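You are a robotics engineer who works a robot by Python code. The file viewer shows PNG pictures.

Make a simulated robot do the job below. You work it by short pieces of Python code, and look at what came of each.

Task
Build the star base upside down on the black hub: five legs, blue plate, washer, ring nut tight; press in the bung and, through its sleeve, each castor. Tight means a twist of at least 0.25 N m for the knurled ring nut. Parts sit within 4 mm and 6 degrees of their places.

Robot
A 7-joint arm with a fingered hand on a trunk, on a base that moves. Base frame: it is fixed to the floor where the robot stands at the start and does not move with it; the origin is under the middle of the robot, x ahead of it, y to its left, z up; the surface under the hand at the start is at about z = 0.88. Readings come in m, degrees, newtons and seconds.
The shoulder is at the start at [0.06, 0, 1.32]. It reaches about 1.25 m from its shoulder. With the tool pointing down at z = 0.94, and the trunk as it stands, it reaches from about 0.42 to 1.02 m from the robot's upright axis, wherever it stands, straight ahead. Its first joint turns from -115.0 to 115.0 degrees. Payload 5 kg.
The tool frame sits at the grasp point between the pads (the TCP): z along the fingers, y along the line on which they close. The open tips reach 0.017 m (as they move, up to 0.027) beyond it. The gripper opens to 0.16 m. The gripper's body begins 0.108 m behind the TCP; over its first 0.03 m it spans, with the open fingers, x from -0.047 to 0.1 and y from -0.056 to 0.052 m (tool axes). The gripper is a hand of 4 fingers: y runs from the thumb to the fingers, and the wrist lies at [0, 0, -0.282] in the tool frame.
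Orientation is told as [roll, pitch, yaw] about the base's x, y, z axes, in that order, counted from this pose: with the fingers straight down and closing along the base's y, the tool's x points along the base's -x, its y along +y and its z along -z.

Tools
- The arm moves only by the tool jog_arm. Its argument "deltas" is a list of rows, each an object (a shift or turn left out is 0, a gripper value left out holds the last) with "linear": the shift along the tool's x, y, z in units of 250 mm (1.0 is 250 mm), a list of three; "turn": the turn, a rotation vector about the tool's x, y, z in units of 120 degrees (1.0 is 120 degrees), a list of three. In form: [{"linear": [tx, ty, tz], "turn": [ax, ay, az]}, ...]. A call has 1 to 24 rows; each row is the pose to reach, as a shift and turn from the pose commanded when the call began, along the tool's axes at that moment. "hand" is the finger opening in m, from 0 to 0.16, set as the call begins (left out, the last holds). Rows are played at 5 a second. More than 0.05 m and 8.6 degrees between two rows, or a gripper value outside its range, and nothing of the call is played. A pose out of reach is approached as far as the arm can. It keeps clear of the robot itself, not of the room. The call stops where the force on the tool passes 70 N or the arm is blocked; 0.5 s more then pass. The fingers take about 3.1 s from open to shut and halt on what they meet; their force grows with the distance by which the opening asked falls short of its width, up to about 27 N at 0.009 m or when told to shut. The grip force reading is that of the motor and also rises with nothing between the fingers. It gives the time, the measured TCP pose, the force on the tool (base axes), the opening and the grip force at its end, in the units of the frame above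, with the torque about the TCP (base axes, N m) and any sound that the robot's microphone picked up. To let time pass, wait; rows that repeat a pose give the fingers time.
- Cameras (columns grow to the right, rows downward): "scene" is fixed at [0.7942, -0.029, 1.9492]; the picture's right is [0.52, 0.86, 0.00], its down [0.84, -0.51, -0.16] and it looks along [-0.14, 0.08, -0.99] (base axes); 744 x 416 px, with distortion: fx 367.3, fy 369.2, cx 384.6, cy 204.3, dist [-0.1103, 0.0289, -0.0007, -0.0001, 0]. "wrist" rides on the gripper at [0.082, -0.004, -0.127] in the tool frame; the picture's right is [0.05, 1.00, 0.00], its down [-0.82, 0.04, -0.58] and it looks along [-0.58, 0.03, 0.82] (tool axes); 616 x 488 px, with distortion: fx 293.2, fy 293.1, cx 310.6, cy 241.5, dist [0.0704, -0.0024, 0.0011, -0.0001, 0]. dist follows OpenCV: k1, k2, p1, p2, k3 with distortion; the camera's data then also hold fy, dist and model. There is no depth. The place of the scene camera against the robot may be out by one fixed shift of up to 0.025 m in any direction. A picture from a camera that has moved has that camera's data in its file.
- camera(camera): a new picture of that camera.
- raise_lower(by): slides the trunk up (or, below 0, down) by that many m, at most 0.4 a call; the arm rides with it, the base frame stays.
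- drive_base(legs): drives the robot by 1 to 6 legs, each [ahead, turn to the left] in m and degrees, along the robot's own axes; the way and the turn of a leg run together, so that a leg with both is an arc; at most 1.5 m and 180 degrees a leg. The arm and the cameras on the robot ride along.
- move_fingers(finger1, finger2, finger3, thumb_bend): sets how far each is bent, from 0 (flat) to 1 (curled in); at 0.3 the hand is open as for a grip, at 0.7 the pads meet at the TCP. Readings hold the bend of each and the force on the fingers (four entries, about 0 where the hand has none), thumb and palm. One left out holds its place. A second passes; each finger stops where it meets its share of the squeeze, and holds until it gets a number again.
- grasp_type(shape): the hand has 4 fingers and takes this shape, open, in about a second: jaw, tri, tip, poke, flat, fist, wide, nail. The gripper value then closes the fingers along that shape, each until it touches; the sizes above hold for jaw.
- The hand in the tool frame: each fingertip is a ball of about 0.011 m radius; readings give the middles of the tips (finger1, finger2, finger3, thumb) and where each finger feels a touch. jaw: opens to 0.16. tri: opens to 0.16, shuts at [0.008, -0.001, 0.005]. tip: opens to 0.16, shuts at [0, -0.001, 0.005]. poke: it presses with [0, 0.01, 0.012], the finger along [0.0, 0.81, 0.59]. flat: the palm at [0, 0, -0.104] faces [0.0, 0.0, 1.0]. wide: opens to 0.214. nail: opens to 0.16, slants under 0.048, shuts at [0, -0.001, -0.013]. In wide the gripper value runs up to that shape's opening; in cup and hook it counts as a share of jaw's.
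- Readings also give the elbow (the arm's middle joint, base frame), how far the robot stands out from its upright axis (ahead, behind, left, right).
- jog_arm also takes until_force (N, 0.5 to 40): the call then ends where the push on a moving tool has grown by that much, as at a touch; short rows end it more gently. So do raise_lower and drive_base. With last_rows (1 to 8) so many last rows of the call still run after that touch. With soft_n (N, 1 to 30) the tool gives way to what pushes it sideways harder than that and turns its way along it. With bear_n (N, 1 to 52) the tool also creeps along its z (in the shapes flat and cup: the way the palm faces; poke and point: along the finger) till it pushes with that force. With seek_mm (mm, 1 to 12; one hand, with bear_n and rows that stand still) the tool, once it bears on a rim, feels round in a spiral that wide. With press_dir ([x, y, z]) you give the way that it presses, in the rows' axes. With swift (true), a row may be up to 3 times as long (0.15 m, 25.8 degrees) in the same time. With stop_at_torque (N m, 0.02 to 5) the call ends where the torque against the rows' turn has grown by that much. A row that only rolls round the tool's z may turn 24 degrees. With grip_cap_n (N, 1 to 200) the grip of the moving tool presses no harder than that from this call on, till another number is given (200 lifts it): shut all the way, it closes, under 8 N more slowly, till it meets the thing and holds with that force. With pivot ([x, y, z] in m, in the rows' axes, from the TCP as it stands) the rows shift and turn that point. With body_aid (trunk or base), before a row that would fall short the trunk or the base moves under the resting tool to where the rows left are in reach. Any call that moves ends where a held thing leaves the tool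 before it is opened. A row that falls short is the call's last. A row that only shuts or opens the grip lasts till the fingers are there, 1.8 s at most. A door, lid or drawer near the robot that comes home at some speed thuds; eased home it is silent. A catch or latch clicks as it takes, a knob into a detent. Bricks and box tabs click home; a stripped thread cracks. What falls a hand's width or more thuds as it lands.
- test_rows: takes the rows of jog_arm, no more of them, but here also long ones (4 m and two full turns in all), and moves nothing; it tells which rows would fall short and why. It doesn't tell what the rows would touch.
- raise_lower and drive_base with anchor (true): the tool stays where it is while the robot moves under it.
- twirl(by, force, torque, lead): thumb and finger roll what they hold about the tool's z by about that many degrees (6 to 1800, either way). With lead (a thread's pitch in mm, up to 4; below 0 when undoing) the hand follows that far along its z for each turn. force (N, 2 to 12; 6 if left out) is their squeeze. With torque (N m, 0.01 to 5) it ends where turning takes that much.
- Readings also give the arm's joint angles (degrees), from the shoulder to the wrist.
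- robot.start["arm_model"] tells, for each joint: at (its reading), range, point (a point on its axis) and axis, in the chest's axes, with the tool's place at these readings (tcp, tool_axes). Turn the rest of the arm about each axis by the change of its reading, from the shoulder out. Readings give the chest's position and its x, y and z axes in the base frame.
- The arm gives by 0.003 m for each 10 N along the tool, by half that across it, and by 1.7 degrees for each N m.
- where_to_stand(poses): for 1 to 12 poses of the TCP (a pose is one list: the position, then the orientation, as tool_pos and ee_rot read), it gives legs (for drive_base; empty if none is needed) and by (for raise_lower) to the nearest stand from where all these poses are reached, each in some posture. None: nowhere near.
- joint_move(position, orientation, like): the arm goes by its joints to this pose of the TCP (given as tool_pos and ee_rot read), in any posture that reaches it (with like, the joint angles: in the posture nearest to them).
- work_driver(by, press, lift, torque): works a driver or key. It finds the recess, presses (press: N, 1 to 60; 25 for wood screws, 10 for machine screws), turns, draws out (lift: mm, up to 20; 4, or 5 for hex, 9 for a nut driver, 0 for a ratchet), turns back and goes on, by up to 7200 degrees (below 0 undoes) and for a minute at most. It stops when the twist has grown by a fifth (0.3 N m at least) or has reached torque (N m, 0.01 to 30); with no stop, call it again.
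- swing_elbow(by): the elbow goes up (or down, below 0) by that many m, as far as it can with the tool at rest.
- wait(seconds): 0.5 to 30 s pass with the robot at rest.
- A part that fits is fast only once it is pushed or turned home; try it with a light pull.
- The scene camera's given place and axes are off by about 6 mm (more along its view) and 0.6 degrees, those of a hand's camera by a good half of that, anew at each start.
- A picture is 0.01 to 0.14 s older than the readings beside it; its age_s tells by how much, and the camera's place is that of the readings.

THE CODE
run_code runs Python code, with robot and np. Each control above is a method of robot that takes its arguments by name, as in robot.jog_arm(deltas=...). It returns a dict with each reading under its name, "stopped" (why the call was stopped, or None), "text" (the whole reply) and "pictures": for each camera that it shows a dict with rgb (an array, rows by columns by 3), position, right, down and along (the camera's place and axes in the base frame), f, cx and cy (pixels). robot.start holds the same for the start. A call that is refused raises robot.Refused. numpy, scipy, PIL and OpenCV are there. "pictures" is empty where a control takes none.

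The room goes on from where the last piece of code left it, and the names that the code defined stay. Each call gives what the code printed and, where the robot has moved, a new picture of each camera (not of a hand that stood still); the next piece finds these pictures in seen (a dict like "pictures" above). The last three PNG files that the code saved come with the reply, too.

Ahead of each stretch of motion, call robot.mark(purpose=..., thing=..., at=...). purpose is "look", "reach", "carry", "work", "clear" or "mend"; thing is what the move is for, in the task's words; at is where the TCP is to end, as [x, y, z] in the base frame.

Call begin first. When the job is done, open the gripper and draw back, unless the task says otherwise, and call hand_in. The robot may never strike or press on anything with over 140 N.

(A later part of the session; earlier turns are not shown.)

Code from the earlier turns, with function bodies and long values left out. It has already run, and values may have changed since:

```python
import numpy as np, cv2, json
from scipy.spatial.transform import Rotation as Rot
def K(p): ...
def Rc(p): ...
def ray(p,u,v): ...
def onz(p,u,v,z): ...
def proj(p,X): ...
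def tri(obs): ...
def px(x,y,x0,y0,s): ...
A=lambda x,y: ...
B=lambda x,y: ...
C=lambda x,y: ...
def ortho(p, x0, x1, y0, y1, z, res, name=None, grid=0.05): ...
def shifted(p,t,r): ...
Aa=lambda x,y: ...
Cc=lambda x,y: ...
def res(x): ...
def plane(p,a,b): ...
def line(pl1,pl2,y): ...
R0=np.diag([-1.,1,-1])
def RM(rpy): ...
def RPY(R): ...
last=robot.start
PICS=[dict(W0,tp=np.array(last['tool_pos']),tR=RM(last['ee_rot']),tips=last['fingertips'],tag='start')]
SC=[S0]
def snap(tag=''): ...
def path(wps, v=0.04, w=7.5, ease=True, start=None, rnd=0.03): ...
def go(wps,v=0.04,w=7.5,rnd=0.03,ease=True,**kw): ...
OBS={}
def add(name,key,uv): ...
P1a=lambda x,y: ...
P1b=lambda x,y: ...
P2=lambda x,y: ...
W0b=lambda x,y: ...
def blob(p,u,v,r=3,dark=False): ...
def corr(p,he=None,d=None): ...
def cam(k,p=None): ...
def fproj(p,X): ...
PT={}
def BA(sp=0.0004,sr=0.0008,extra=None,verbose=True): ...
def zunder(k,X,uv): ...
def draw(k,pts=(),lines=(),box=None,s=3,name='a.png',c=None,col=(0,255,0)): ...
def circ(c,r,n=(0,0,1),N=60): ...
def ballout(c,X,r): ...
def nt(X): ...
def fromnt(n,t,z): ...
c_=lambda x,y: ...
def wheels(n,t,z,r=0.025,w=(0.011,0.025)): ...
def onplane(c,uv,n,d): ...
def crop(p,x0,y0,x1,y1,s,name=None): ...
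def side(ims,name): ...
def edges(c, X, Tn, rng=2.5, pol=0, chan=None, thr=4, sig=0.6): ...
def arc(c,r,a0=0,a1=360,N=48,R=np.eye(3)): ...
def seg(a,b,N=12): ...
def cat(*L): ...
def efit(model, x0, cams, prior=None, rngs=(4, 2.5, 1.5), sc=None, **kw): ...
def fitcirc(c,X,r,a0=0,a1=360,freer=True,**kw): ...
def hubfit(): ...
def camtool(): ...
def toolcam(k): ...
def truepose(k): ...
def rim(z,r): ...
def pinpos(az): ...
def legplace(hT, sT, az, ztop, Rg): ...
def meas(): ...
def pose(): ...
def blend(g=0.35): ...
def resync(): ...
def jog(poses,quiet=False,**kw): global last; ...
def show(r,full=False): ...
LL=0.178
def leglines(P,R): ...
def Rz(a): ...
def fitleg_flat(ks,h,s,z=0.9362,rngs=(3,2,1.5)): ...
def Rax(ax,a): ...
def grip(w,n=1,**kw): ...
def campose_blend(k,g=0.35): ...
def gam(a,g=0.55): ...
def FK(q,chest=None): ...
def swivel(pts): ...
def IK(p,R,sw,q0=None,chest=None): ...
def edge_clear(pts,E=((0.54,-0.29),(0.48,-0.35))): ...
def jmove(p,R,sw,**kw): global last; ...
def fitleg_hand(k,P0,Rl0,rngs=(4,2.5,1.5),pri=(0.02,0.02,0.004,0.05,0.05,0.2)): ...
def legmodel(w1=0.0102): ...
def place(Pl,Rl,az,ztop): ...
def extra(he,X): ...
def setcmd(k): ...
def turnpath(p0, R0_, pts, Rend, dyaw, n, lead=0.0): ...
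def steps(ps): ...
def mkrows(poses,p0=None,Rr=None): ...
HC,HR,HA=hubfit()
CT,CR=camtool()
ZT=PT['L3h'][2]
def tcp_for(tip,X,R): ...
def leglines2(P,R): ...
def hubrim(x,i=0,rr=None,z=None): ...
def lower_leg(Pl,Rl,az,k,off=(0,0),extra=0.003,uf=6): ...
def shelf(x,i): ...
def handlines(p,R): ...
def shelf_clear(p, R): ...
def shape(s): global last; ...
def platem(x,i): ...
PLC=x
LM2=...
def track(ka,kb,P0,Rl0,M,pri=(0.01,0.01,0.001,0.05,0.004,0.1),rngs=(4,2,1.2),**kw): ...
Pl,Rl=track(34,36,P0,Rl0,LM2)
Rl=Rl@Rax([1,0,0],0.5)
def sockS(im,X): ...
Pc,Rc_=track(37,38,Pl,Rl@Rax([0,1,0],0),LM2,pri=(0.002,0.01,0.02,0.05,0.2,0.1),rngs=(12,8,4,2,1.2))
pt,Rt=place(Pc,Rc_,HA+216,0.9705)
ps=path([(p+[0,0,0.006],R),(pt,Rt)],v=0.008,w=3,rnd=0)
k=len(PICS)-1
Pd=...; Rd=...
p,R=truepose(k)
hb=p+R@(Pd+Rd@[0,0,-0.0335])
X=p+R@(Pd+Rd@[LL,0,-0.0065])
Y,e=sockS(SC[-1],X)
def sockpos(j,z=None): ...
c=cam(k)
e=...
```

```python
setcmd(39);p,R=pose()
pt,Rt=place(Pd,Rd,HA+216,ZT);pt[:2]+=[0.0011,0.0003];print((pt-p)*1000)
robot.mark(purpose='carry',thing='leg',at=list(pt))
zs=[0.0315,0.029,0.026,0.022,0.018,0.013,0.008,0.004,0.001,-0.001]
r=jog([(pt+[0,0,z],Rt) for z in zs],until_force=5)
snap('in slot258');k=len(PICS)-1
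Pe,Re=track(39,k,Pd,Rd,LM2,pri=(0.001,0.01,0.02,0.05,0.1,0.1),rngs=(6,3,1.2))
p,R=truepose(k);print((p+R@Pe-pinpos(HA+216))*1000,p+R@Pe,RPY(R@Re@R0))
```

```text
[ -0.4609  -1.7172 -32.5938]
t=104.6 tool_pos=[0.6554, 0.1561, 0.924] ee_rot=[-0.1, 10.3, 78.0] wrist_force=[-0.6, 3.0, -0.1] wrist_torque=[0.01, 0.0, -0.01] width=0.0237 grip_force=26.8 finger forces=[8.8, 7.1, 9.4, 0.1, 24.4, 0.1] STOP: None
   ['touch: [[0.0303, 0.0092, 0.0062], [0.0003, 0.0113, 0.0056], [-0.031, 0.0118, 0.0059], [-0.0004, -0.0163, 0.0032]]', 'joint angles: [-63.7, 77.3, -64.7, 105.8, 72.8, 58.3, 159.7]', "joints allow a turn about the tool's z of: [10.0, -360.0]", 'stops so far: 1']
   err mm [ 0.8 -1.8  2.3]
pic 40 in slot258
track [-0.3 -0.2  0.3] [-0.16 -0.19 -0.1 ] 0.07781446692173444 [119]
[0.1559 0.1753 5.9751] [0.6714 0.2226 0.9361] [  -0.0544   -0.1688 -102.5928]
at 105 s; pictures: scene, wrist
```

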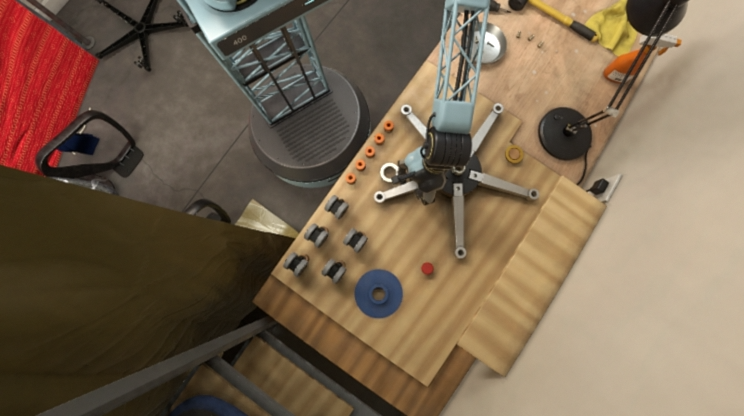

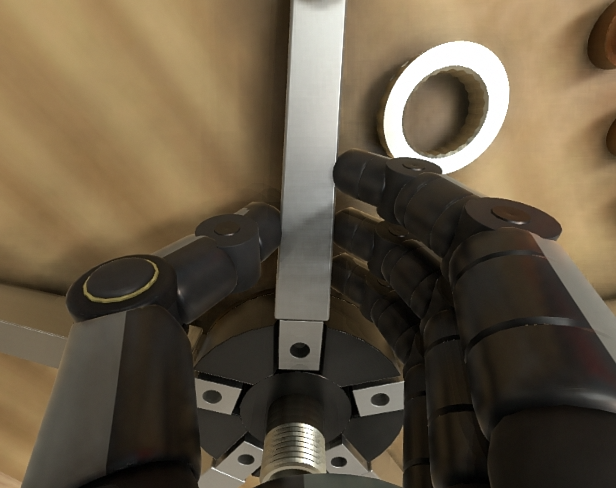

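```python
SC.append(seen['scene'])
for k in (17,20,26,31,32,33,36):
    c=cam(k);pos=c['position'];az=np.degrees(np.arctan2(pos[1]-PLC[1],pos[0]-PLC[0]))
    def m(x,i):
        cx,cy,zd,rd,ro,ri,zt=x
        return cat(arc([cx,cy,zt],ro,N=40),arc([cx,cy,zt],ri,N=40),arc([cx,cy,zd],rd,az+100,az+260,40),arc([cx,cy,zd],ro,az-50,az+50,14))
    x,e,n=efit(m,[PLC[0],PLC[1],0.904,0.067,0.0264,0.0189,0.912],[c],prior=[.01,.01,.01,.01,.01,.01,.00001],rngs=(4,2.5,1.5),thr=2);print(k,x,round(e,2),n)
    if k==33: xx=x
x=xx
L=[circ([x[0],x[1],z],r) for z,r in((x[6],x[4]),(x[6],x[5]),(x[2],x[3]),(x[2],x[4]),(x[2],x[5]),(0.900,x[5]))]
side([draw(33,lines=L,box=(330,0,530,240),s=4,name=None),gam(crop(PICS[33],330,0,530,240,4),0.6)],'a.png')
side([gam(crop(PICS[13],0,200,130,350,6),0.6),gam(crop(PICS[5],20,120,220,280,5),0.6)],'b.png')
side([crop(PICS[29],240,360,340,470,6),crop(PICS[37],260,400,330,455,8),crop(PICS[22],60,190,180,280,6)],'c.png')
```

```text
17 [ 0.8598 -0.0946  0.9003  0.0673  0.0265  0.019   0.912 ] 0.18 [92]
20 [ 0.8614 -0.0927  0.9106  0.0621  0.0265  0.019   0.912 ] 0.24 [122]
26 [ 0.8613 -0.0936  0.9115  0.065   0.0264  0.0189  0.912 ] 0.15 [97]
31 [ 0.8605 -0.0934  0.8999  0.0675  0.0265  0.019   0.912 ] 0.14 [108]
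32 [ 0.861  -0.0925  0.9059  0.0639  0.0266  0.0189  0.912 ] 0.12 [33]
33 [ 0.8607 -0.0936  0.912   0.0602  0.0267  0.0192  0.912 ] 0.18 [98]
36 [ 0.8595 -0.0935  0.8993  0.0683  0.0268  0.019   0.912 ] 0.22 [110]
at 105 s; pictures: a.png, b.png, c.png
```

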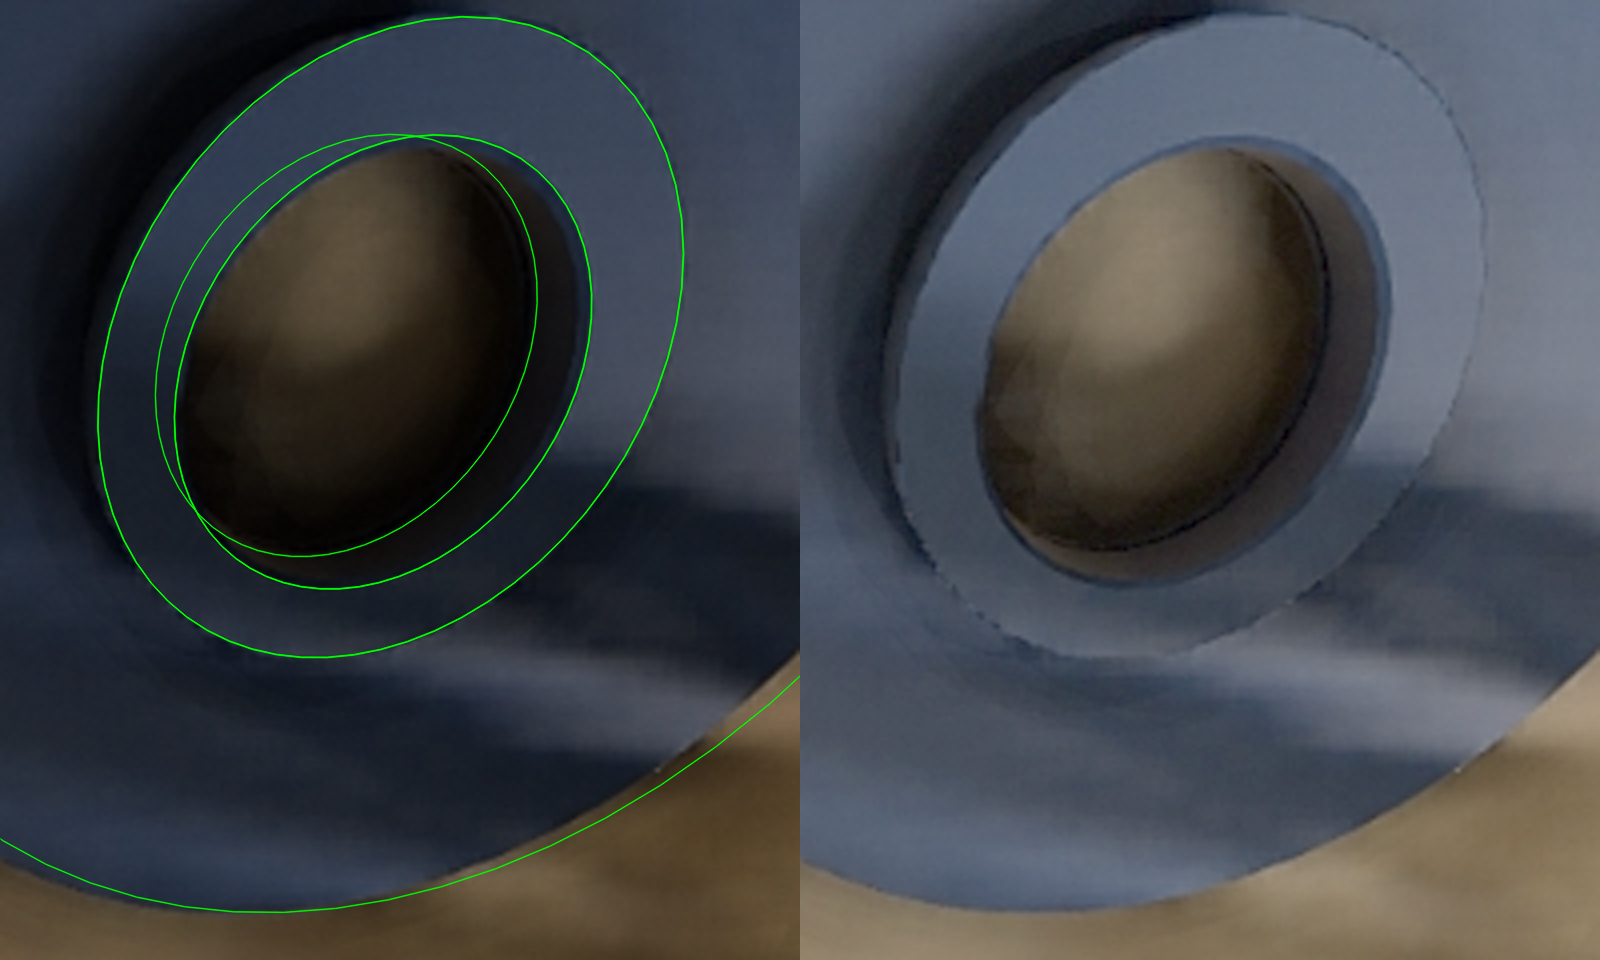

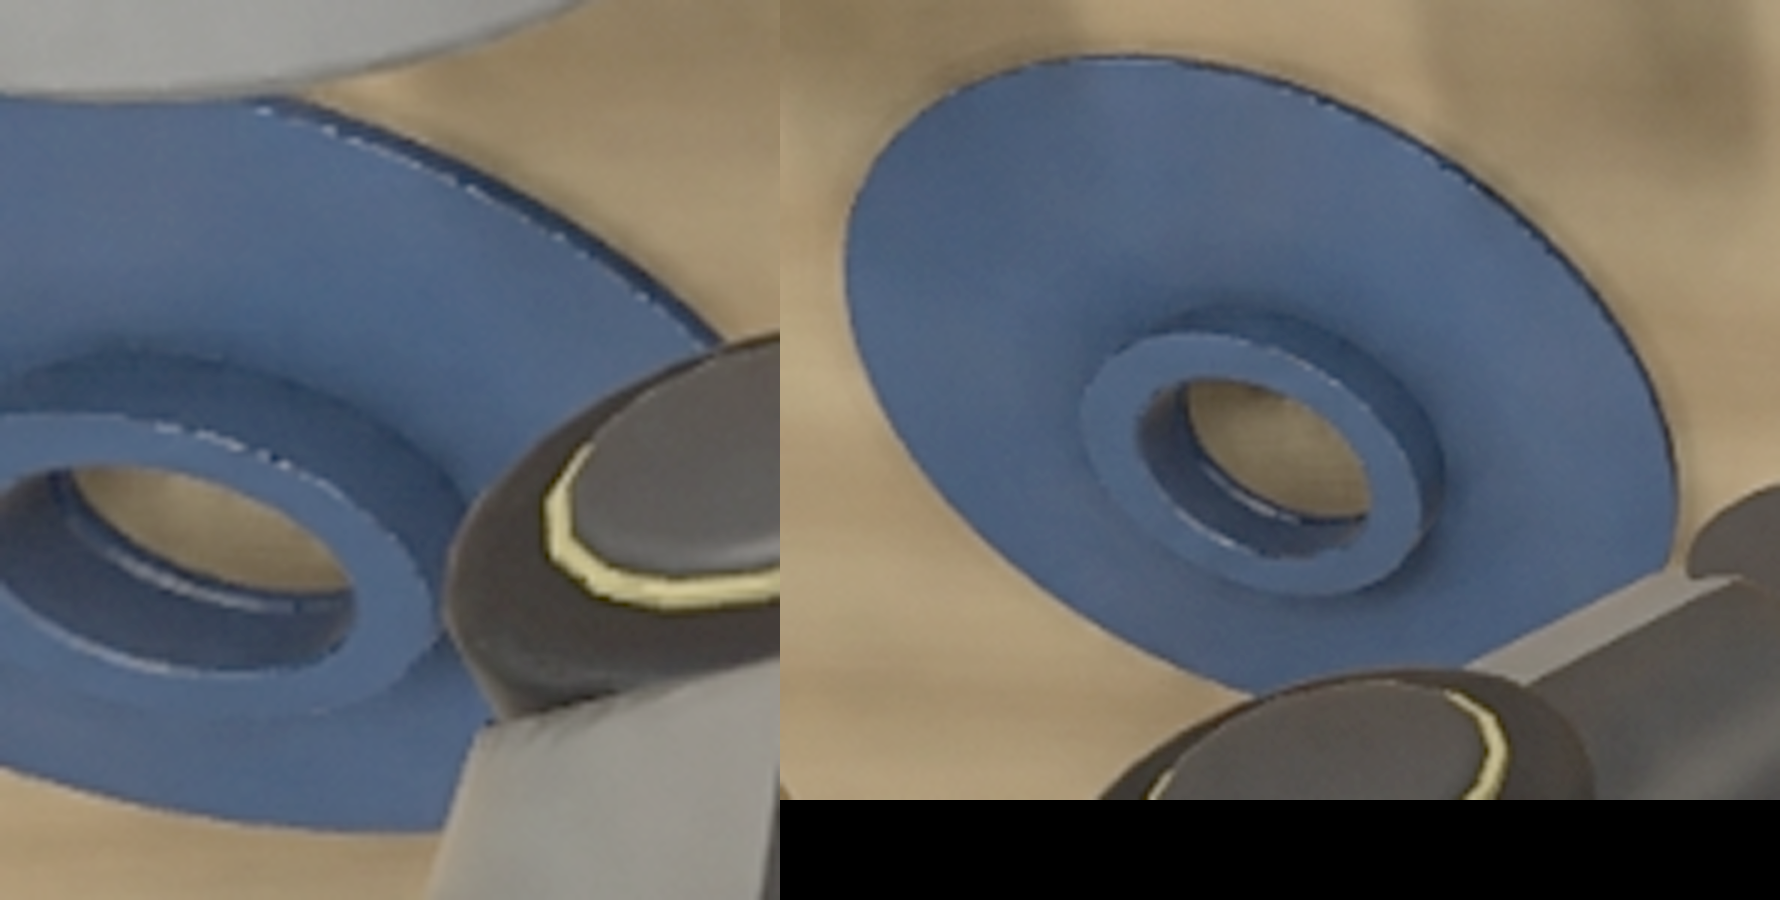

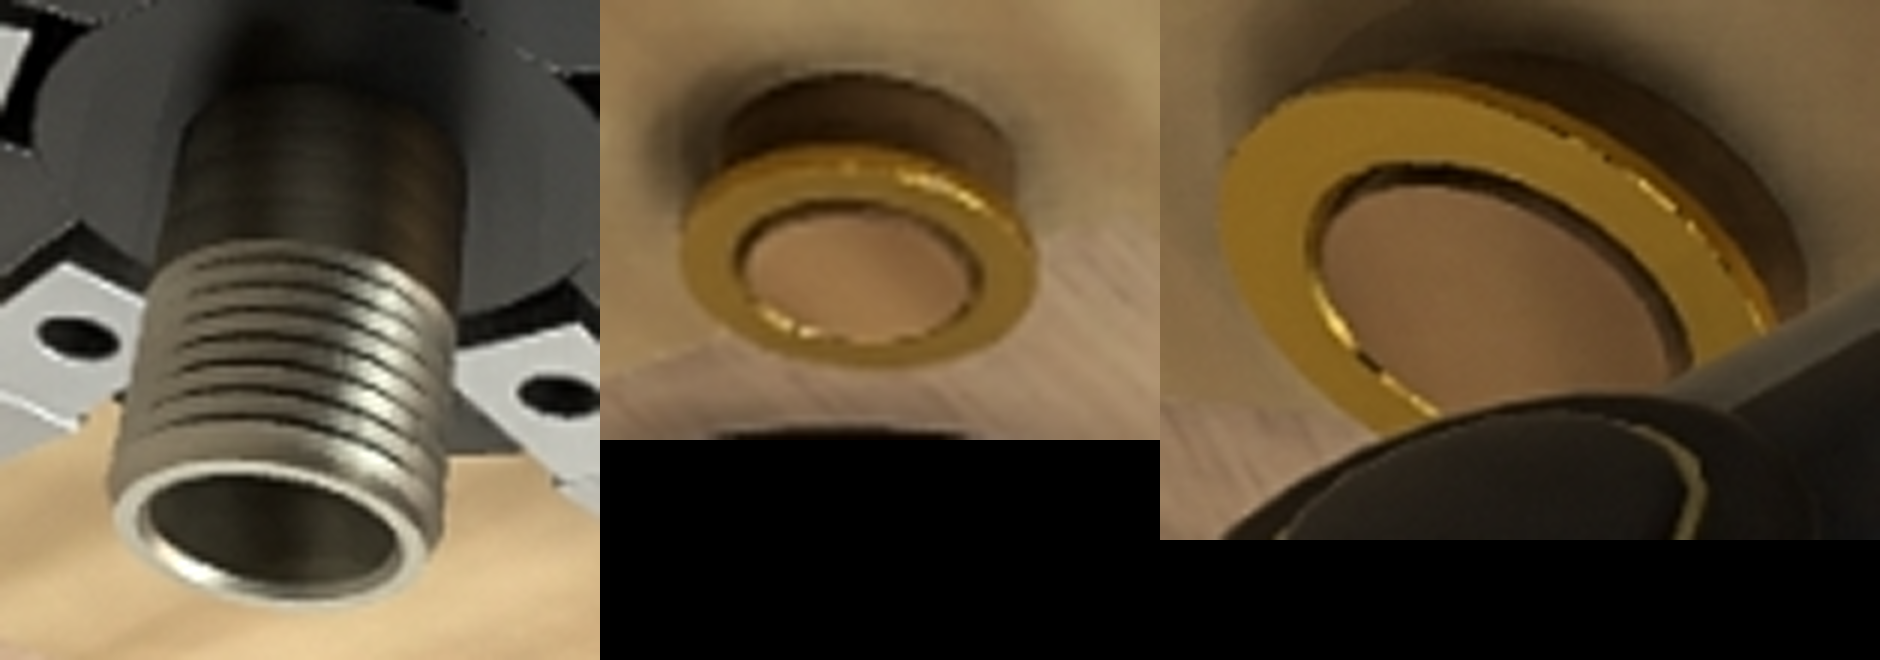

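```python
resync();p,R=pose()
robot.mark(purpose='clear',thing='leg',at=list(p+[0,0,0.06]))
r=jog([(p,R),(p,R)],hand=0.04)
snap('released5')
p,R=pose()
PL=np.array([0.8605,-0.0936,0.912])
def RT(yaw,roll=0,pitch=0): return RM([0,0,yaw])@Rax([1,0,0],roll)@Rax([0,1,0],pitch)
Rp=RT(165,2.0);print([(Rp@np.array(t))[2] for t in([0,0.037,0.006],[0,-0.039,0.0035])])
```

```text
t=106.5 tool_pos=[0.6549, 0.1557, 0.9239] ee_rot=[-0.2, 10.4, 78.0] wrist_force=[0.4, -0.2, 0.2] wrist_torque=[0.0, 0.0, -0.02] width=0.0419 grip_force=0.1 finger forces=[0.0, 0.0, 0.0, 0.1, 0.0, 0.0] STOP: None
   ['mean force: [0.08, 0.66, 0.05]', 'joint angles: [-63.7, 77.3, -64.7, 105.8, 72.8, 58.2, 159.7]', "joints allow a turn about the tool's z of: [10.0, -360.0]", 'stops so far: 1']
   err mm [-0.5 -0.4 -0.1]
pic 41 released5
[np.float64(-0.00728762634010711), np.float64(-0.0021367875231692976)]
at 107 s; pictures: scene, wrist
```

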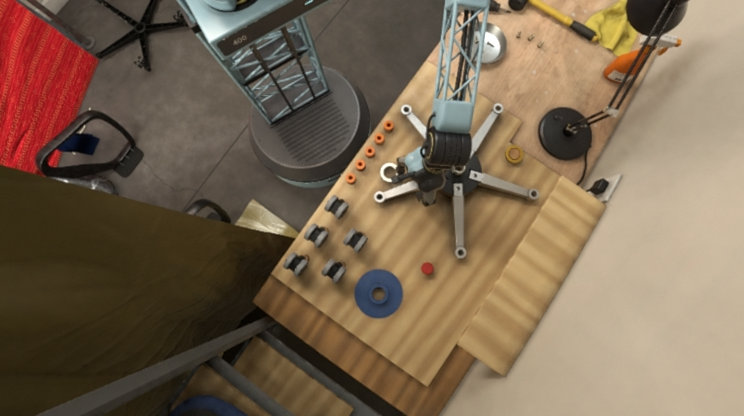

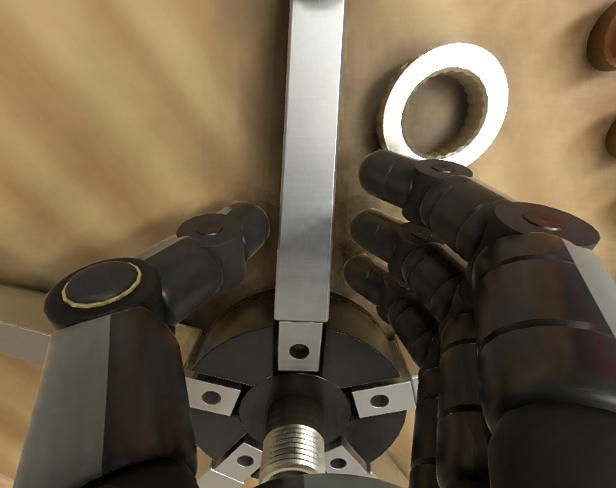

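```python
Rp=RT(165,-2.0)
hov=np.array([PL[0],PL[1],0.958])
robot.mark(purpose='reach',thing='blue plate',at=[PL[0],PL[1],0.917])
ps=turnpath(p,R,[p+[0,0,0.085],[0.83,-0.01,1.005],hov+[0,0,0.02],hov],Rp,87,15,lead=0.1)
print(steps(ps));t=robot.test_rows(deltas=mkrows(ps))['text'];print(t)
r=jog(ps,hand=0.068);print(r['fingertips'],swivel(FK(r['joint angles'])[2]))
snap('hover plate');k=len(PICS)-1
def fitplate(c,X,R=np.eye(3),rngs=(5,2.5,1.5)):
    m=lambda x,i:cat(arc([x[0],x[1],X[2]],0.0265),arc([x[0],x[1],X[2]],0.019),arc([x[0],x[1],X[2]-0.012],0.0675))
    x,e,n=efit(m,X[:2],[c],rngs=rngs,thr=3);return np.array([x[0],x[1],X[2]]),e,n
X,e,n=fitplate(cam(k),PL);print(X,e,n,truepose(k)[0])
draw(k,lines=[circ(X,0.0265),circ(X,0.019),circ(X-[0,0,0.012],0.0675)],s=2);
```

```text
(np.float64(0.03394989510588755), np.float64(7.250864684504526))
every row is in reach
fingertips at the last pose, as now bent (base frame): [[0.881, -0.131, 0.953], [0.852, -0.123, 0.953], [0.823, -0.115, 0.952], [0.869, -0.061, 0.953]]
t=109.9 tool_pos=[0.8589, -0.0936, 0.9573] ee_rot=[1.8, -0.1, 165.2] wrist_force=[-0.1, -0.4, -0.1] wrist_torque=[0.0, 0.0, 0.01] width=0.0676 grip_force=0.0 finger forces=[0.1, 0.0, 0.0, 0.0, 0.0, 0.1] STOP: None
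   ['joint angles: [-22.8, 73.3, -54.4, 75.8, 60.1, 61.3, 65.2]', "joints allow a turn about the tool's z of: [110.0, -300.0]", 'stops so far: 1']
   err mm [-1.6  0.  -0.7]
[[0.0296, 0.045, 0.0058], [-0.0006, 0.0439, 0.0063], [-0.0296, 0.0444, 0.007], [-0.0012, -0.0449, 0.0037]] 51.485271145787934
pic 42 hover plate
[ 0.8615 -0.093   0.912 ] 0.2324766176862084 [130] [ 0.8576 -0.0937  0.9567]
at 110 s; pictures: scene, wrist, a.png
```

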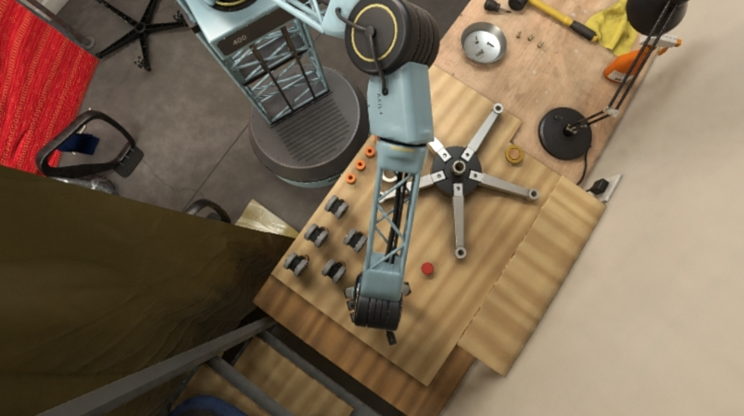

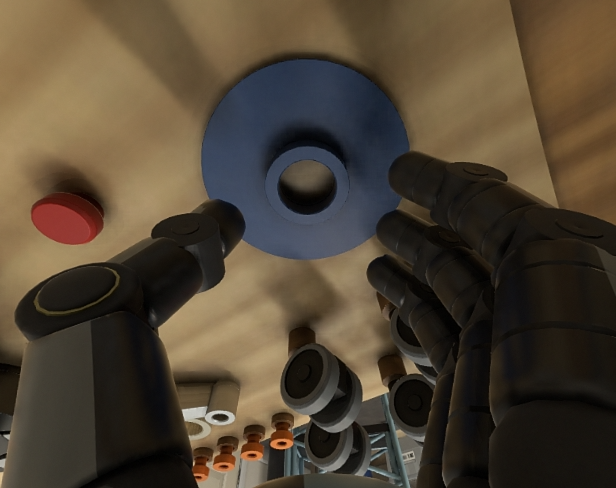

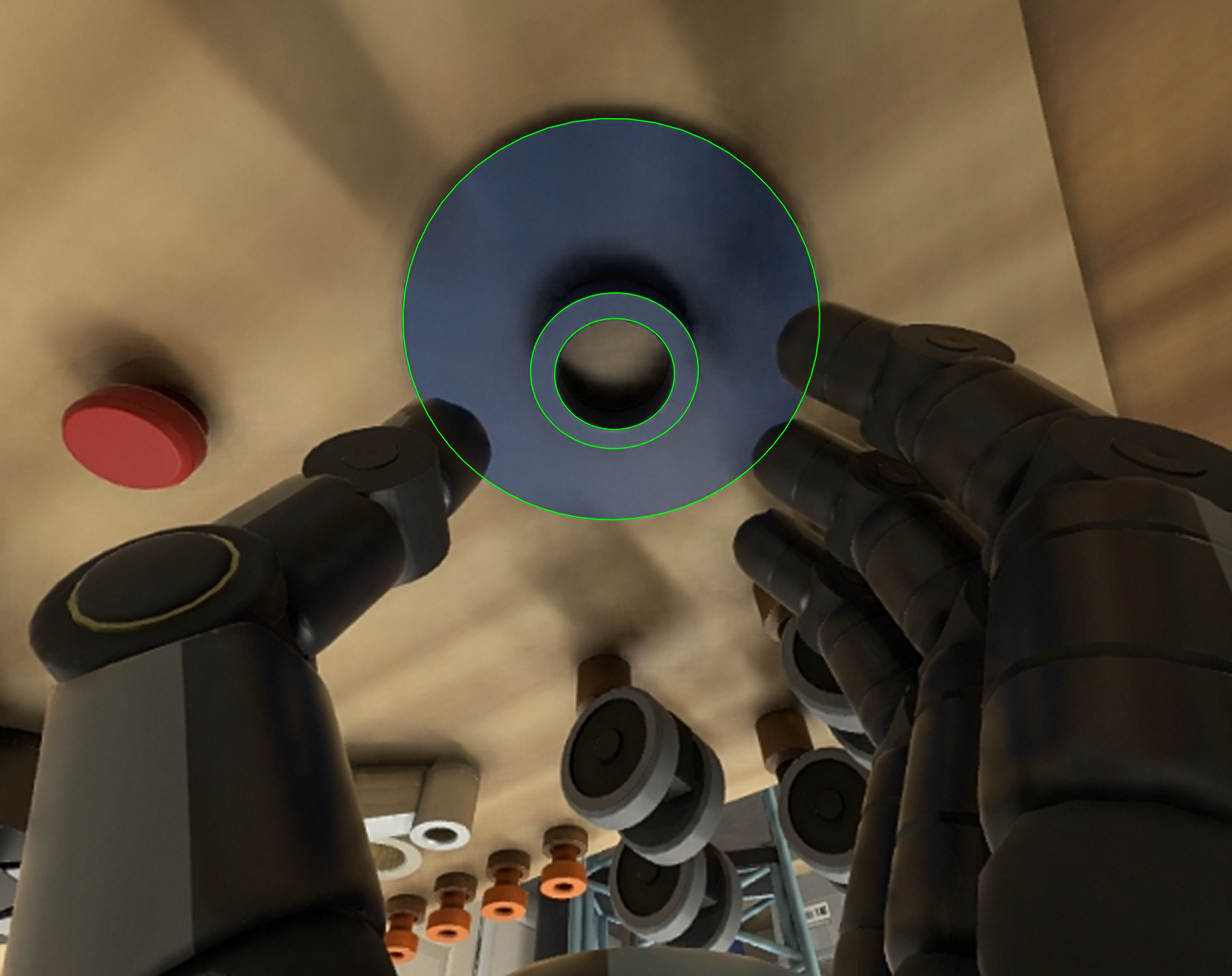

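```python
setcmd(42);PLx=X
g=np.array([X[0],X[1],0.9155])
robot.mark(purpose='reach',thing='blue plate',at=list(g))
r=jog([(g+[0,0,z],Rp) for z in(0.034,0.026,0.018,0.012,0.007,0.003,0.0,-0.002)],until_force=3)
snap('at plate')
```

```text
t=112.6 tool_pos=[0.8633, -0.0931, 0.9151] ee_rot=[2.1, -0.1, 164.6] wrist_force=[-0.4, -0.6, 0.6] wrist_torque=[0.02, 0.0, 0.03] width=0.0672 grip_force=0.0 finger forces=[0.1, 0.0, 0.1, 0.0, 0.7, 0.0] STOP: stopped in row 8: the force on the tool changed by as much as was asked; the commanded pose now lies on the row's line, as far along as the tool got
   ['touch: [-, -, -, [0.001, -0.052, 0.0175]]', 'joint angles: [-22.0, 76.8, -53.2, 73.7, 61.5, 59.5, 66.2]', "joints allow a turn about the tool's z of: [110.0, -300.0]", 'stops so far: 1', "stopped in row 8: the force on the tool changed by as much as was asked; the commanded pose now lies on the row's line, as far along as the tool got"]
   err mm [ 1.8 -0.1  1.6]
pic 43 at plate
at 113 s; pictures: scene, wrist
```

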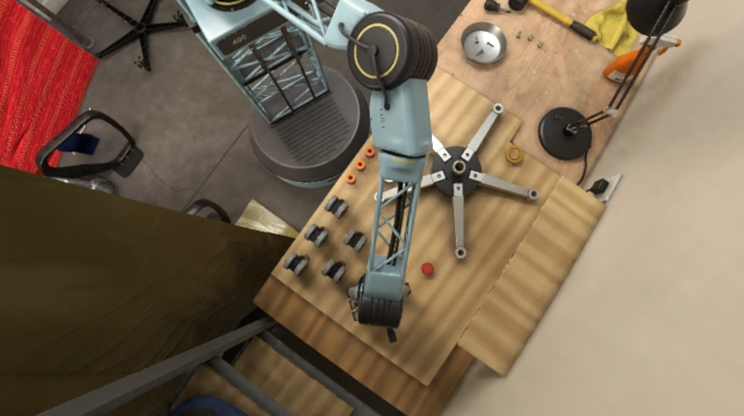

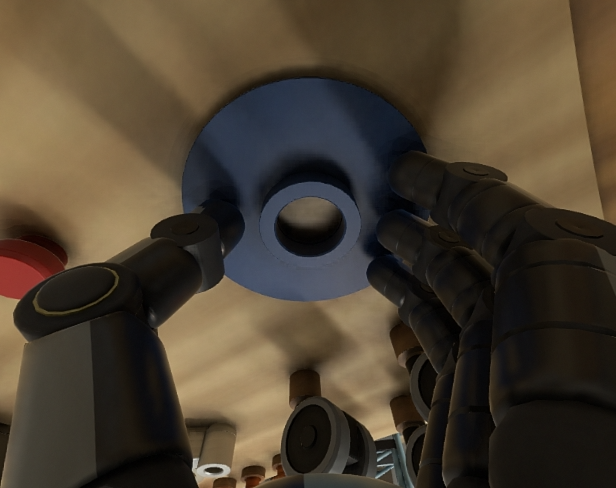

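```python
p,R=pose()
r=jog([(p+[0,0,0.0006],R),(p+[0,0,0.0006],R)],hand=0.0)
print(r['fingertips'])
snap('plate gripped')
def platemodel():
    return cat(arc([0,0,0],0.0265),arc([0,0,0],0.019),arc([0,0,-0.012],0.0675))
PM=platemodel()
def fit_hand(k,M,P0,R0_,pri=(0.01,0.01,0.01,0.1,0.1,1e-4),rngs=(5,2.5,1.5),**kw):
    def un(x): return P0+x[:3],R0_@Rot.from_rotvec(x[3:]).as_matrix()
    def m(x,i): P,R=un(x);return P+M[0]@R.T,M[1]@R.T
    x,e,n=efit(m,np.zeros(6),[toolcam(k)],prior=np.array(pri),rngs=rngs,sc=[1e-3]*3+[1e-2]*3,**kw);P,R=un(x);print('inhand',np.round(P*1000,1),'d',np.round(x[:3]*1000,1),np.degrees(x[3:]).round(2),round(e,2),n);return P,R
p43,R43=truepose(43)
Pp,Rpl=fit_hand(43,PM,R43.T@(PLx-p43),R43.T,thr=3)
print('disc z at thumb', (Pp+Rpl@[0,0,-0.012])[2]+( -Rpl[1,2]/Rpl[2,2])*(-0.052-Pp[1]))
Pp2,Rpl2=fit_hand(44,PM,Pp,Rpl,thr=3)
c=toolcam(44)
draw(44,c=c,lines=[Pp2+l@Rpl2.T for l in(circ([0,0,0],0.0265),circ([0,0,0],0.019),circ([0,0,-0.012],0.0675))]+[ballout(c,np.array(t),0.011) for t in r['fingertips']],box=(150,60,470,330),s=4);
```

```text
t=114.3 tool_pos=[0.8647, -0.0932, 0.9173] ee_rot=[2.2, 0.0, 164.6] wrist_force=[0.3, -0.3, 1.1] wrist_torque=[0.01, 0.04, 0.0] width=0.0396 grip_force=0.2 finger forces=[0.1, 0.3, 1.4, 0.0, 0.6, 0.0] STOP: None
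   ['touch: [-, -, [-0.0234, 0.0148, 0.0109], [-0.0022, -0.0279, 0.0075]]', 'joint angles: [-22.0, 76.7, -53.3, 73.7, 61.4, 59.6, 66.3]', "joints allow a turn about the tool's z of: [110.0, -300.0]", 'stops so far: 1']
   err mm [ 1.4 -0.1  1.6]
[[0.0301, 0.0203, 0.0066], [0.0003, 0.0356, 0.0065], [-0.0303, 0.0211, 0.0064], [-0.0005, -0.0379, 0.0043]]
pic 44 plate gripped
inhand [-0.1 -0.9  3.1] d [ 0.   0.3 -0.6] [ 0.24 -0.1  -0.  ] 0.24 [119]
disc z at thumb 0.012949330029090125
inhand [-0.  -1.   3.8] d [ 0.1 -0.1  0.7] [ 0.03 -0.24  0.  ] 0.22 [118]
at 114 s; pictures: scene, wrist, a.png
```

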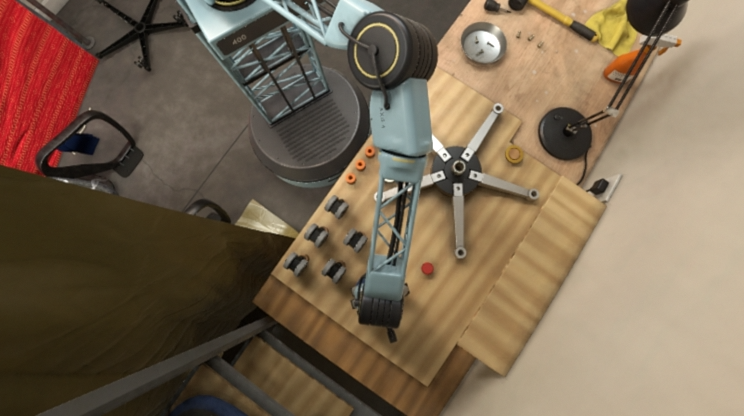

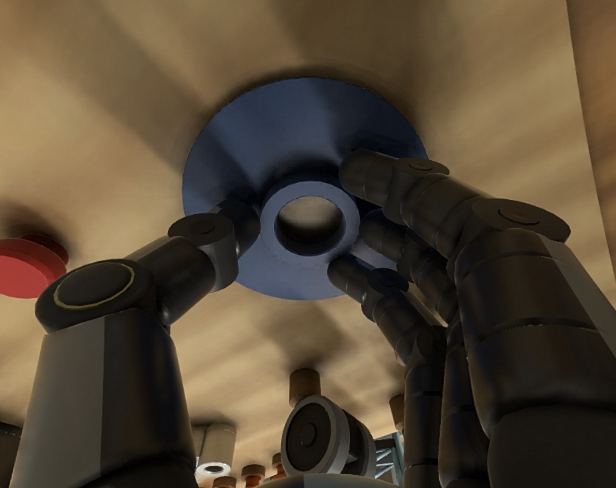

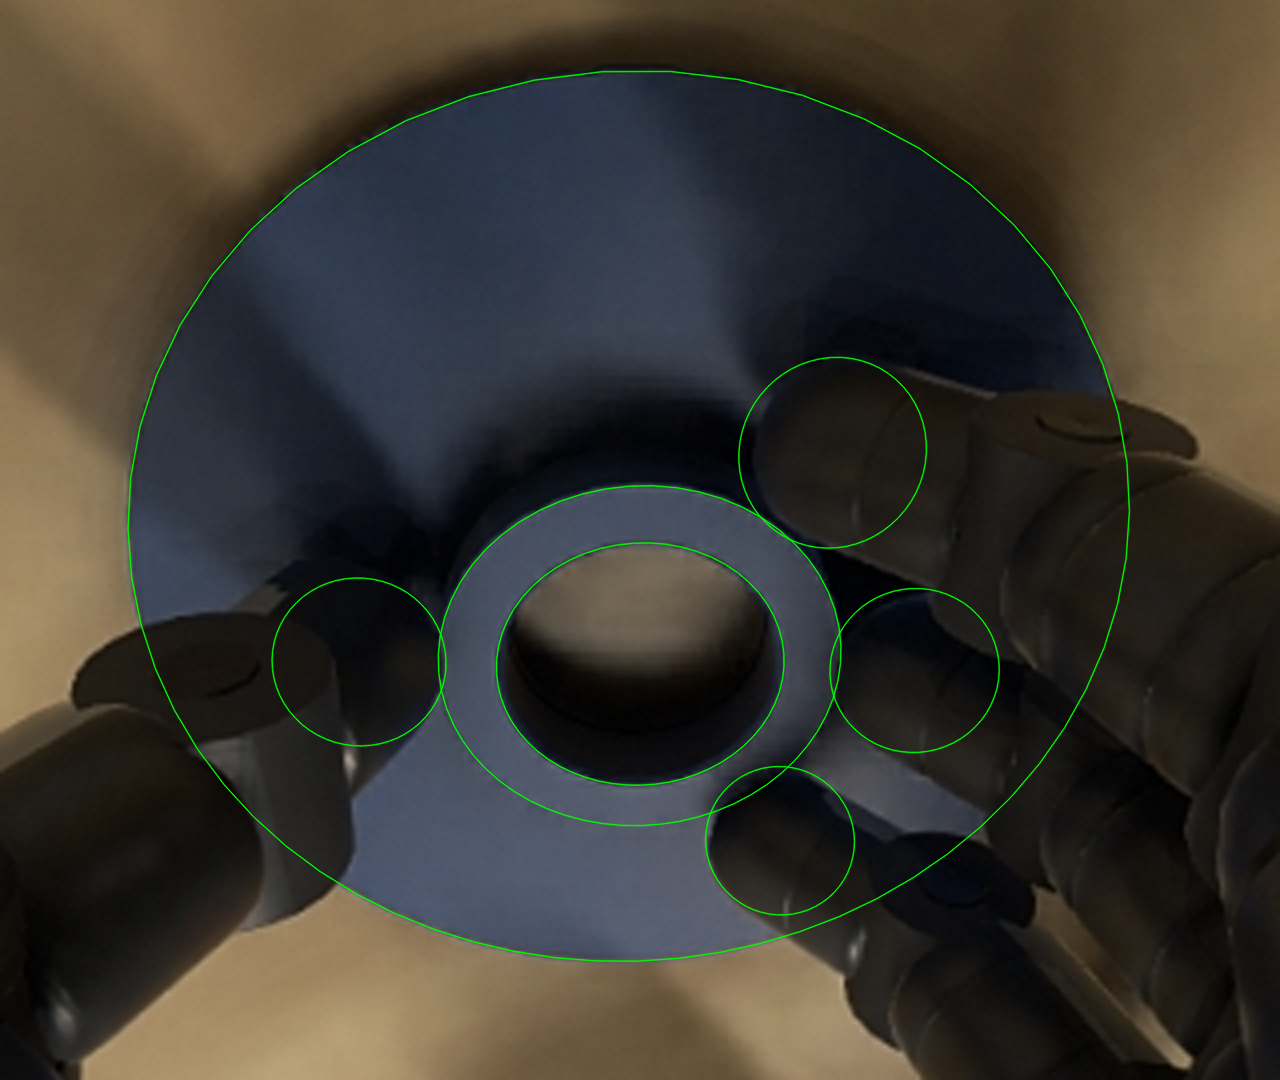

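```python
CRn=CR.copy();CTn=np.mean([p['tR'].T@(p['position']-p['tp']) for p in PICS],0);print(CTn)
def extra2(he,X):
    r=extra(he,X);ct=CTn+CRn@he[:3]
    hz=np.array([X[n][2] for n in('l42h','L1h')])
    return np.r_[r,(ct[2]+0.1230)/0.0004,(hz[0]-hz[1])/0.0003]
OBS.pop('l114h',None);OBS.pop('l186h',None)
BA(extra=extra2,sp=0.0007,sr=0.0012)
HC,HR,HA=hubfit();CT,CR=camtool();ZT=PT['L3h'][2];print(HC,HR,HA,CT,ZT)
```

```text
[ 0.0826 -0.0035 -0.1278]
0 rms 0.15 []
1 rms 0.18 []
2 rms 0.25 [('L1h', array([-0.1, -0.7])), ('L1c', array([-0. ,  0.7]))]
3 rms 0.16 []
5 rms 0.04 []
6 rms 0.02 []
8 rms 0.09 []
9 rms 0.09 []
14 rms 0.22 []
17 rms 0.20 []
27 rms 0.15 []
S rms 0.14 []
cost 37.50760626874137 he [-0.0002 -0.0021  0.0042  0.0004  0.0014  0.0038] [0.0005 0.0005 0.0004 0.0011 0.0014 0.0014] 
sc [ 0.0063 -0.0003 -0.0056 -0.0069 -0.0011 -0.0081]
[[ 0.43 -0.18 -0.28 -0.06 -0.1  -0.06]
 [-0.33 -0.26  0.38  0.72  1.66 -1.16]
 [ 0.08  0.72  0.43  0.33  0.12  0.52]
 [ 0.33  0.13 -0.13  0.42 -1.51 -0.32]
 [-0.22 -0.22 -0.24 -0.29  0.15  0.13]
 [ 0.17 -0.33 -0.01 -0.15 -0.08  0.  ]
 [-0.3   0.08  0.02 -0.01  0.13  0.01]
 [ 0.06 -0.2  -0.22 -0.3   0.09 -0.14]
 [-0.35  0.29 -0.08 -0.17 -0.04  0.26]
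 [ 0.33  0.32  0.6   0.61 -0.44  0.42]
 [-0.21 -0.29 -0.4  -0.5   0.09  0.1 ]]
L1h [ 0.648  -0.031   0.9322] [0.6 0.5 0.7]
L1s [0.8112 0.0392 0.9261] [0.5 0.5 0.7]
L3s [0.9094 0.0872 0.926 ] [0.5 0.5 0.7]
L4h [0.98   0.0499 0.9323] [0.7 0.6 0.7]
L5h [1.0091 0.1151 0.9322] [0.7 0.6 0.7]
hubtop [0.683  0.2758 0.9678] [0.5 0.4 0.6]
washer [0.7295 0.4584 0.906 ] [0.6 0.8 1. ]
p186 [0.6294 0.2706 0.9264] [0.5 0.5 0.7]
p114 [0.6614 0.3253 0.9265] [0.5 0.5 0.7]
p42 [0.7234 0.3117 0.9265] [0.5 0.4 0.7]
p330 [0.7296 0.2485 0.9264] [0.4 0.4 0.7]
p257 [0.6714 0.2232 0.9265] [0.5 0.4 0.7]
L5s [ 1.082  -0.0469  0.9261] [0.8 0.7 0.7]
spot [1.0427 0.188  0.8798] [1.4 0.7 1.3]
L1c [ 0.6743 -0.0354  0.9316] [0.6 0.5 0.8]
L1d [ 0.6628 -0.0092  0.9317] [0.6 0.5 0.7]
L1a [ 0.6397 -0.0474  0.9322] [0.6 0.6 0.9]
L1b [ 0.6302 -0.0258  0.9319] [0.6 0.6 0.8]
l42h [0.724  0.3114 0.9322] [0.5 0.4 0.7]
L3h [ 0.9806 -0.0759  0.9323] [0.6 0.6 0.7]
L4s [ 1.0519 -0.1125  0.926 ] [0.9 0.8 0.7]
[0.683  0.2759 0.9265] 0.05394764367077413 41.60582828936996 [ 0.0818 -0.0037 -0.1231] 0.9323344362820792
at 114 s; pictures: none, as the robot has not moved
```

```python
resync();p,R=pose()
Rp=RT(164.6,0.3)
robot.mark(purpose='mend',thing='blue plate',at=list(p-[0,0,0.003]))
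r=jog([(p,Rp),(p-[0,0,0.001],Rp),(p-[0,0,0.0025],Rp),(p-[0,0,0.004],Rp),(p-[0,0,0.0055],Rp)],hand=0.060,until_force=2.5)
print(r['fingertips'])
r=grip(0.0,n=2)
snap('plate gripped2')
```

```text
t=115.9 tool_pos=[0.8647, -0.0942, 0.9147] ee_rot=[-0.3, 0.1, 164.7] wrist_force=[-0.7, 1.1, 1.9] wrist_torque=[-0.05, -0.03, 0.0] width=0.0598 grip_force=0.1 finger forces=[0.1, 1.0, 0.1, 0.0, 0.1, 0.0] STOP: stopped in row 5: the force on the tool changed by as much as was asked; the commanded pose now lies on the row's line, as far along as the tool got
   ['touch: [-, [-0.0027, 0.0407, 0.0182], -, -]', 'joint angles: [-20.8, 75.9, -51.8, 74.1, 62.7, 59.2, 64.4]', "joints allow a turn about the tool's z of: [110.0, -300.0]", 'stops so far: 1', "stopped in row 5: the force on the tool changed by as much as was asked; the commanded pose now lies on the row's line, as far along as the tool got"]
   err mm [ 0.  -1.   2.9]
[[0.0305, 0.0408, 0.0079], [0.0, 0.0409, 0.0067], [-0.0296, 0.0405, 0.0059], [-0.0006, -0.0425, 0.0047]]
t=117.2 tool_pos=[0.8648, -0.0928, 0.9156] ee_rot=[-0.4, 0.1, 164.7] wrist_force=[0.1, 0.6, 0.4] wrist_torque=[0.02, -0.02, 0.0] width=0.0421 grip_force=0.1 finger forces=[0.0, 0.4, 0.1, 0.0, 0.5, 0.1] STOP: None
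   ['mean force: [0.03, 0.24, 0.65]', 'touch: [-, [-0.0025, 0.0326, 0.0127], -, [-0.0014, -0.026, 0.0067]]', 'joint angles: [-20.8, 75.9, -51.7, 74.3, 62.7, 59.2, 64.3]', "joints allow a turn about the tool's z of: [110.0, -300.0]", 'stops so far: 1']
   err mm [0.1 1.4 0.9]
   tips [[0.0299, 0.0242, 0.0067], [-0.0005, 0.0372, 0.0056], [-0.0303, 0.0248, 0.0067], [-0.0003, -0.0377, 0.0048]]
pic 45 plate gripped2
at 117 s; pictures: scene, wrist
```

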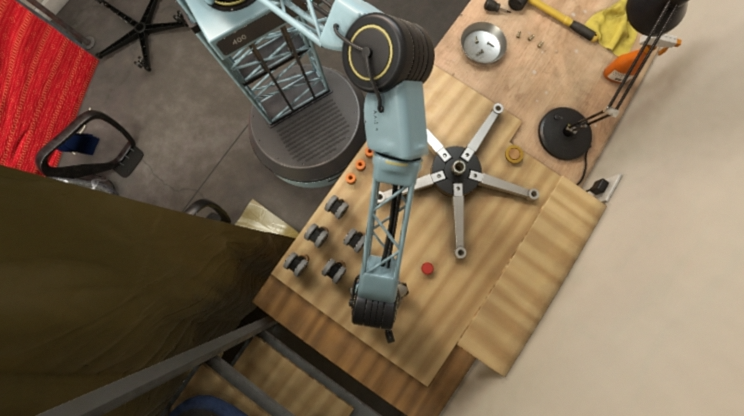

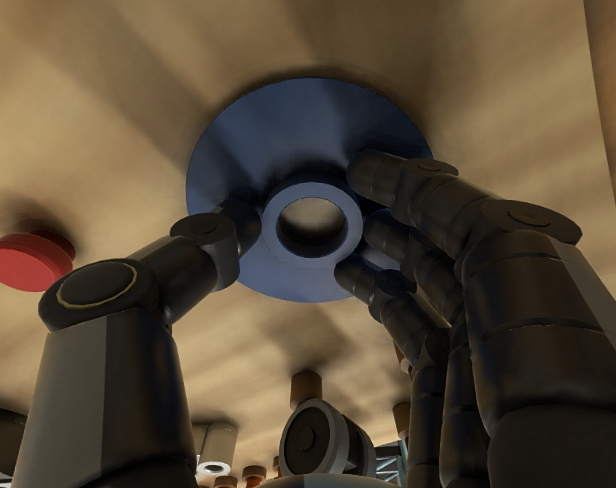

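```python
def wait(s):
    global last
    last=robot.wait(seconds=s);show(last);print('   tips',last['fingertips']);return last
r=wait(0.6)
```

```text
t=117.8 tool_pos=[0.8648, -0.0932, 0.9157] ee_rot=[-0.3, 0.1, 164.6] wrist_force=[1.1, -0.3, 0.9] wrist_torque=[0.01, -0.04, 0.02] width=0.0384 grip_force=0.1 finger forces=[1.8, 0.0, 0.3, 0.0, 0.9, 0.0] STOP: None
   ['mean force: [-0.02, -0.02, 0.26]', 'touch: [[0.0216, 0.014, 0.0114], -, -, [-0.001, -0.0269, 0.0065]]', 'joint angles: [-20.8, 75.9, -51.7, 74.3, 62.7, 59.2, 64.3]', 'stops so far: 1']
   tips [[0.0304, 0.0165, 0.0073], [-0.0005, 0.0372, 0.0056], [-0.0296, 0.0225, 0.0068], [-0.0003, -0.0377, 0.0048]]
at 118 s; pictures: scene, wrist
```

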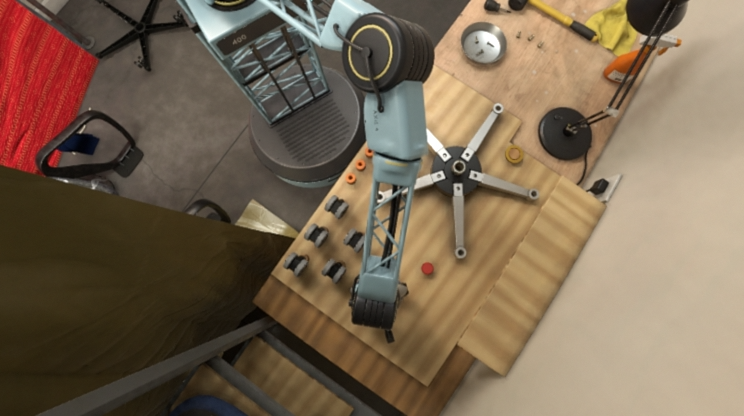

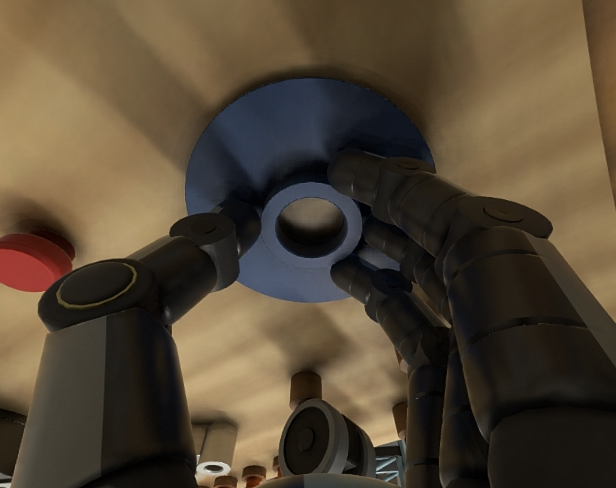

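```python
r=wait(0.8)
snap('plate gripped3');k=len(PICS)-1
Pp,Rpl=fit_hand(45,PM,Pp2+[-0.0015,0.001,0.003],np.diag([1.,-1,-1]),thr=3)
Pp,Rpl=fit_hand(k,PM,Pp,Rpl,thr=3)
```

```text
t=118.6 tool_pos=[0.8651, -0.0926, 0.9155] ee_rot=[-0.4, 0.1, 164.7] wrist_force=[1.0, -0.1, 0.0] wrist_torque=[0.01, -0.04, -0.04] width=0.0353 grip_force=19.8 finger forces=[6.6, 7.0, 9.2, 0.1, 19.1, 0.0] STOP: None
   ['mean force: [1.14, -0.87, 0.6]', 'touch: [[0.022, 0.004, 0.0066], [-0.0021, 0.0278, 0.007], [-0.0248, 0.0164, 0.0073], [-0.0023, -0.0263, 0.0073]]', 'joint angles: [-20.8, 75.9, -51.7, 74.3, 62.8, 59.2, 64.4]', 'stops so far: 1']
   tips [[0.0291, 0.0061, 0.004], [0.0002, 0.0356, 0.0067], [-0.0303, 0.022, 0.0053], [0.0001, -0.034, 0.0026]]
pic 46 plate gripped3
inhand [-1.5  1.4  6.1] d [ 0.1  1.4 -0.6] [-0.1   0.08  0.  ] 0.14 [124]
inhand [-2.5  1.8  5.6] d [-1.   0.4 -0.5] [-0.1  -0.32  0.  ] 0.22 [104]
at 119 s; pictures: scene, wrist
```

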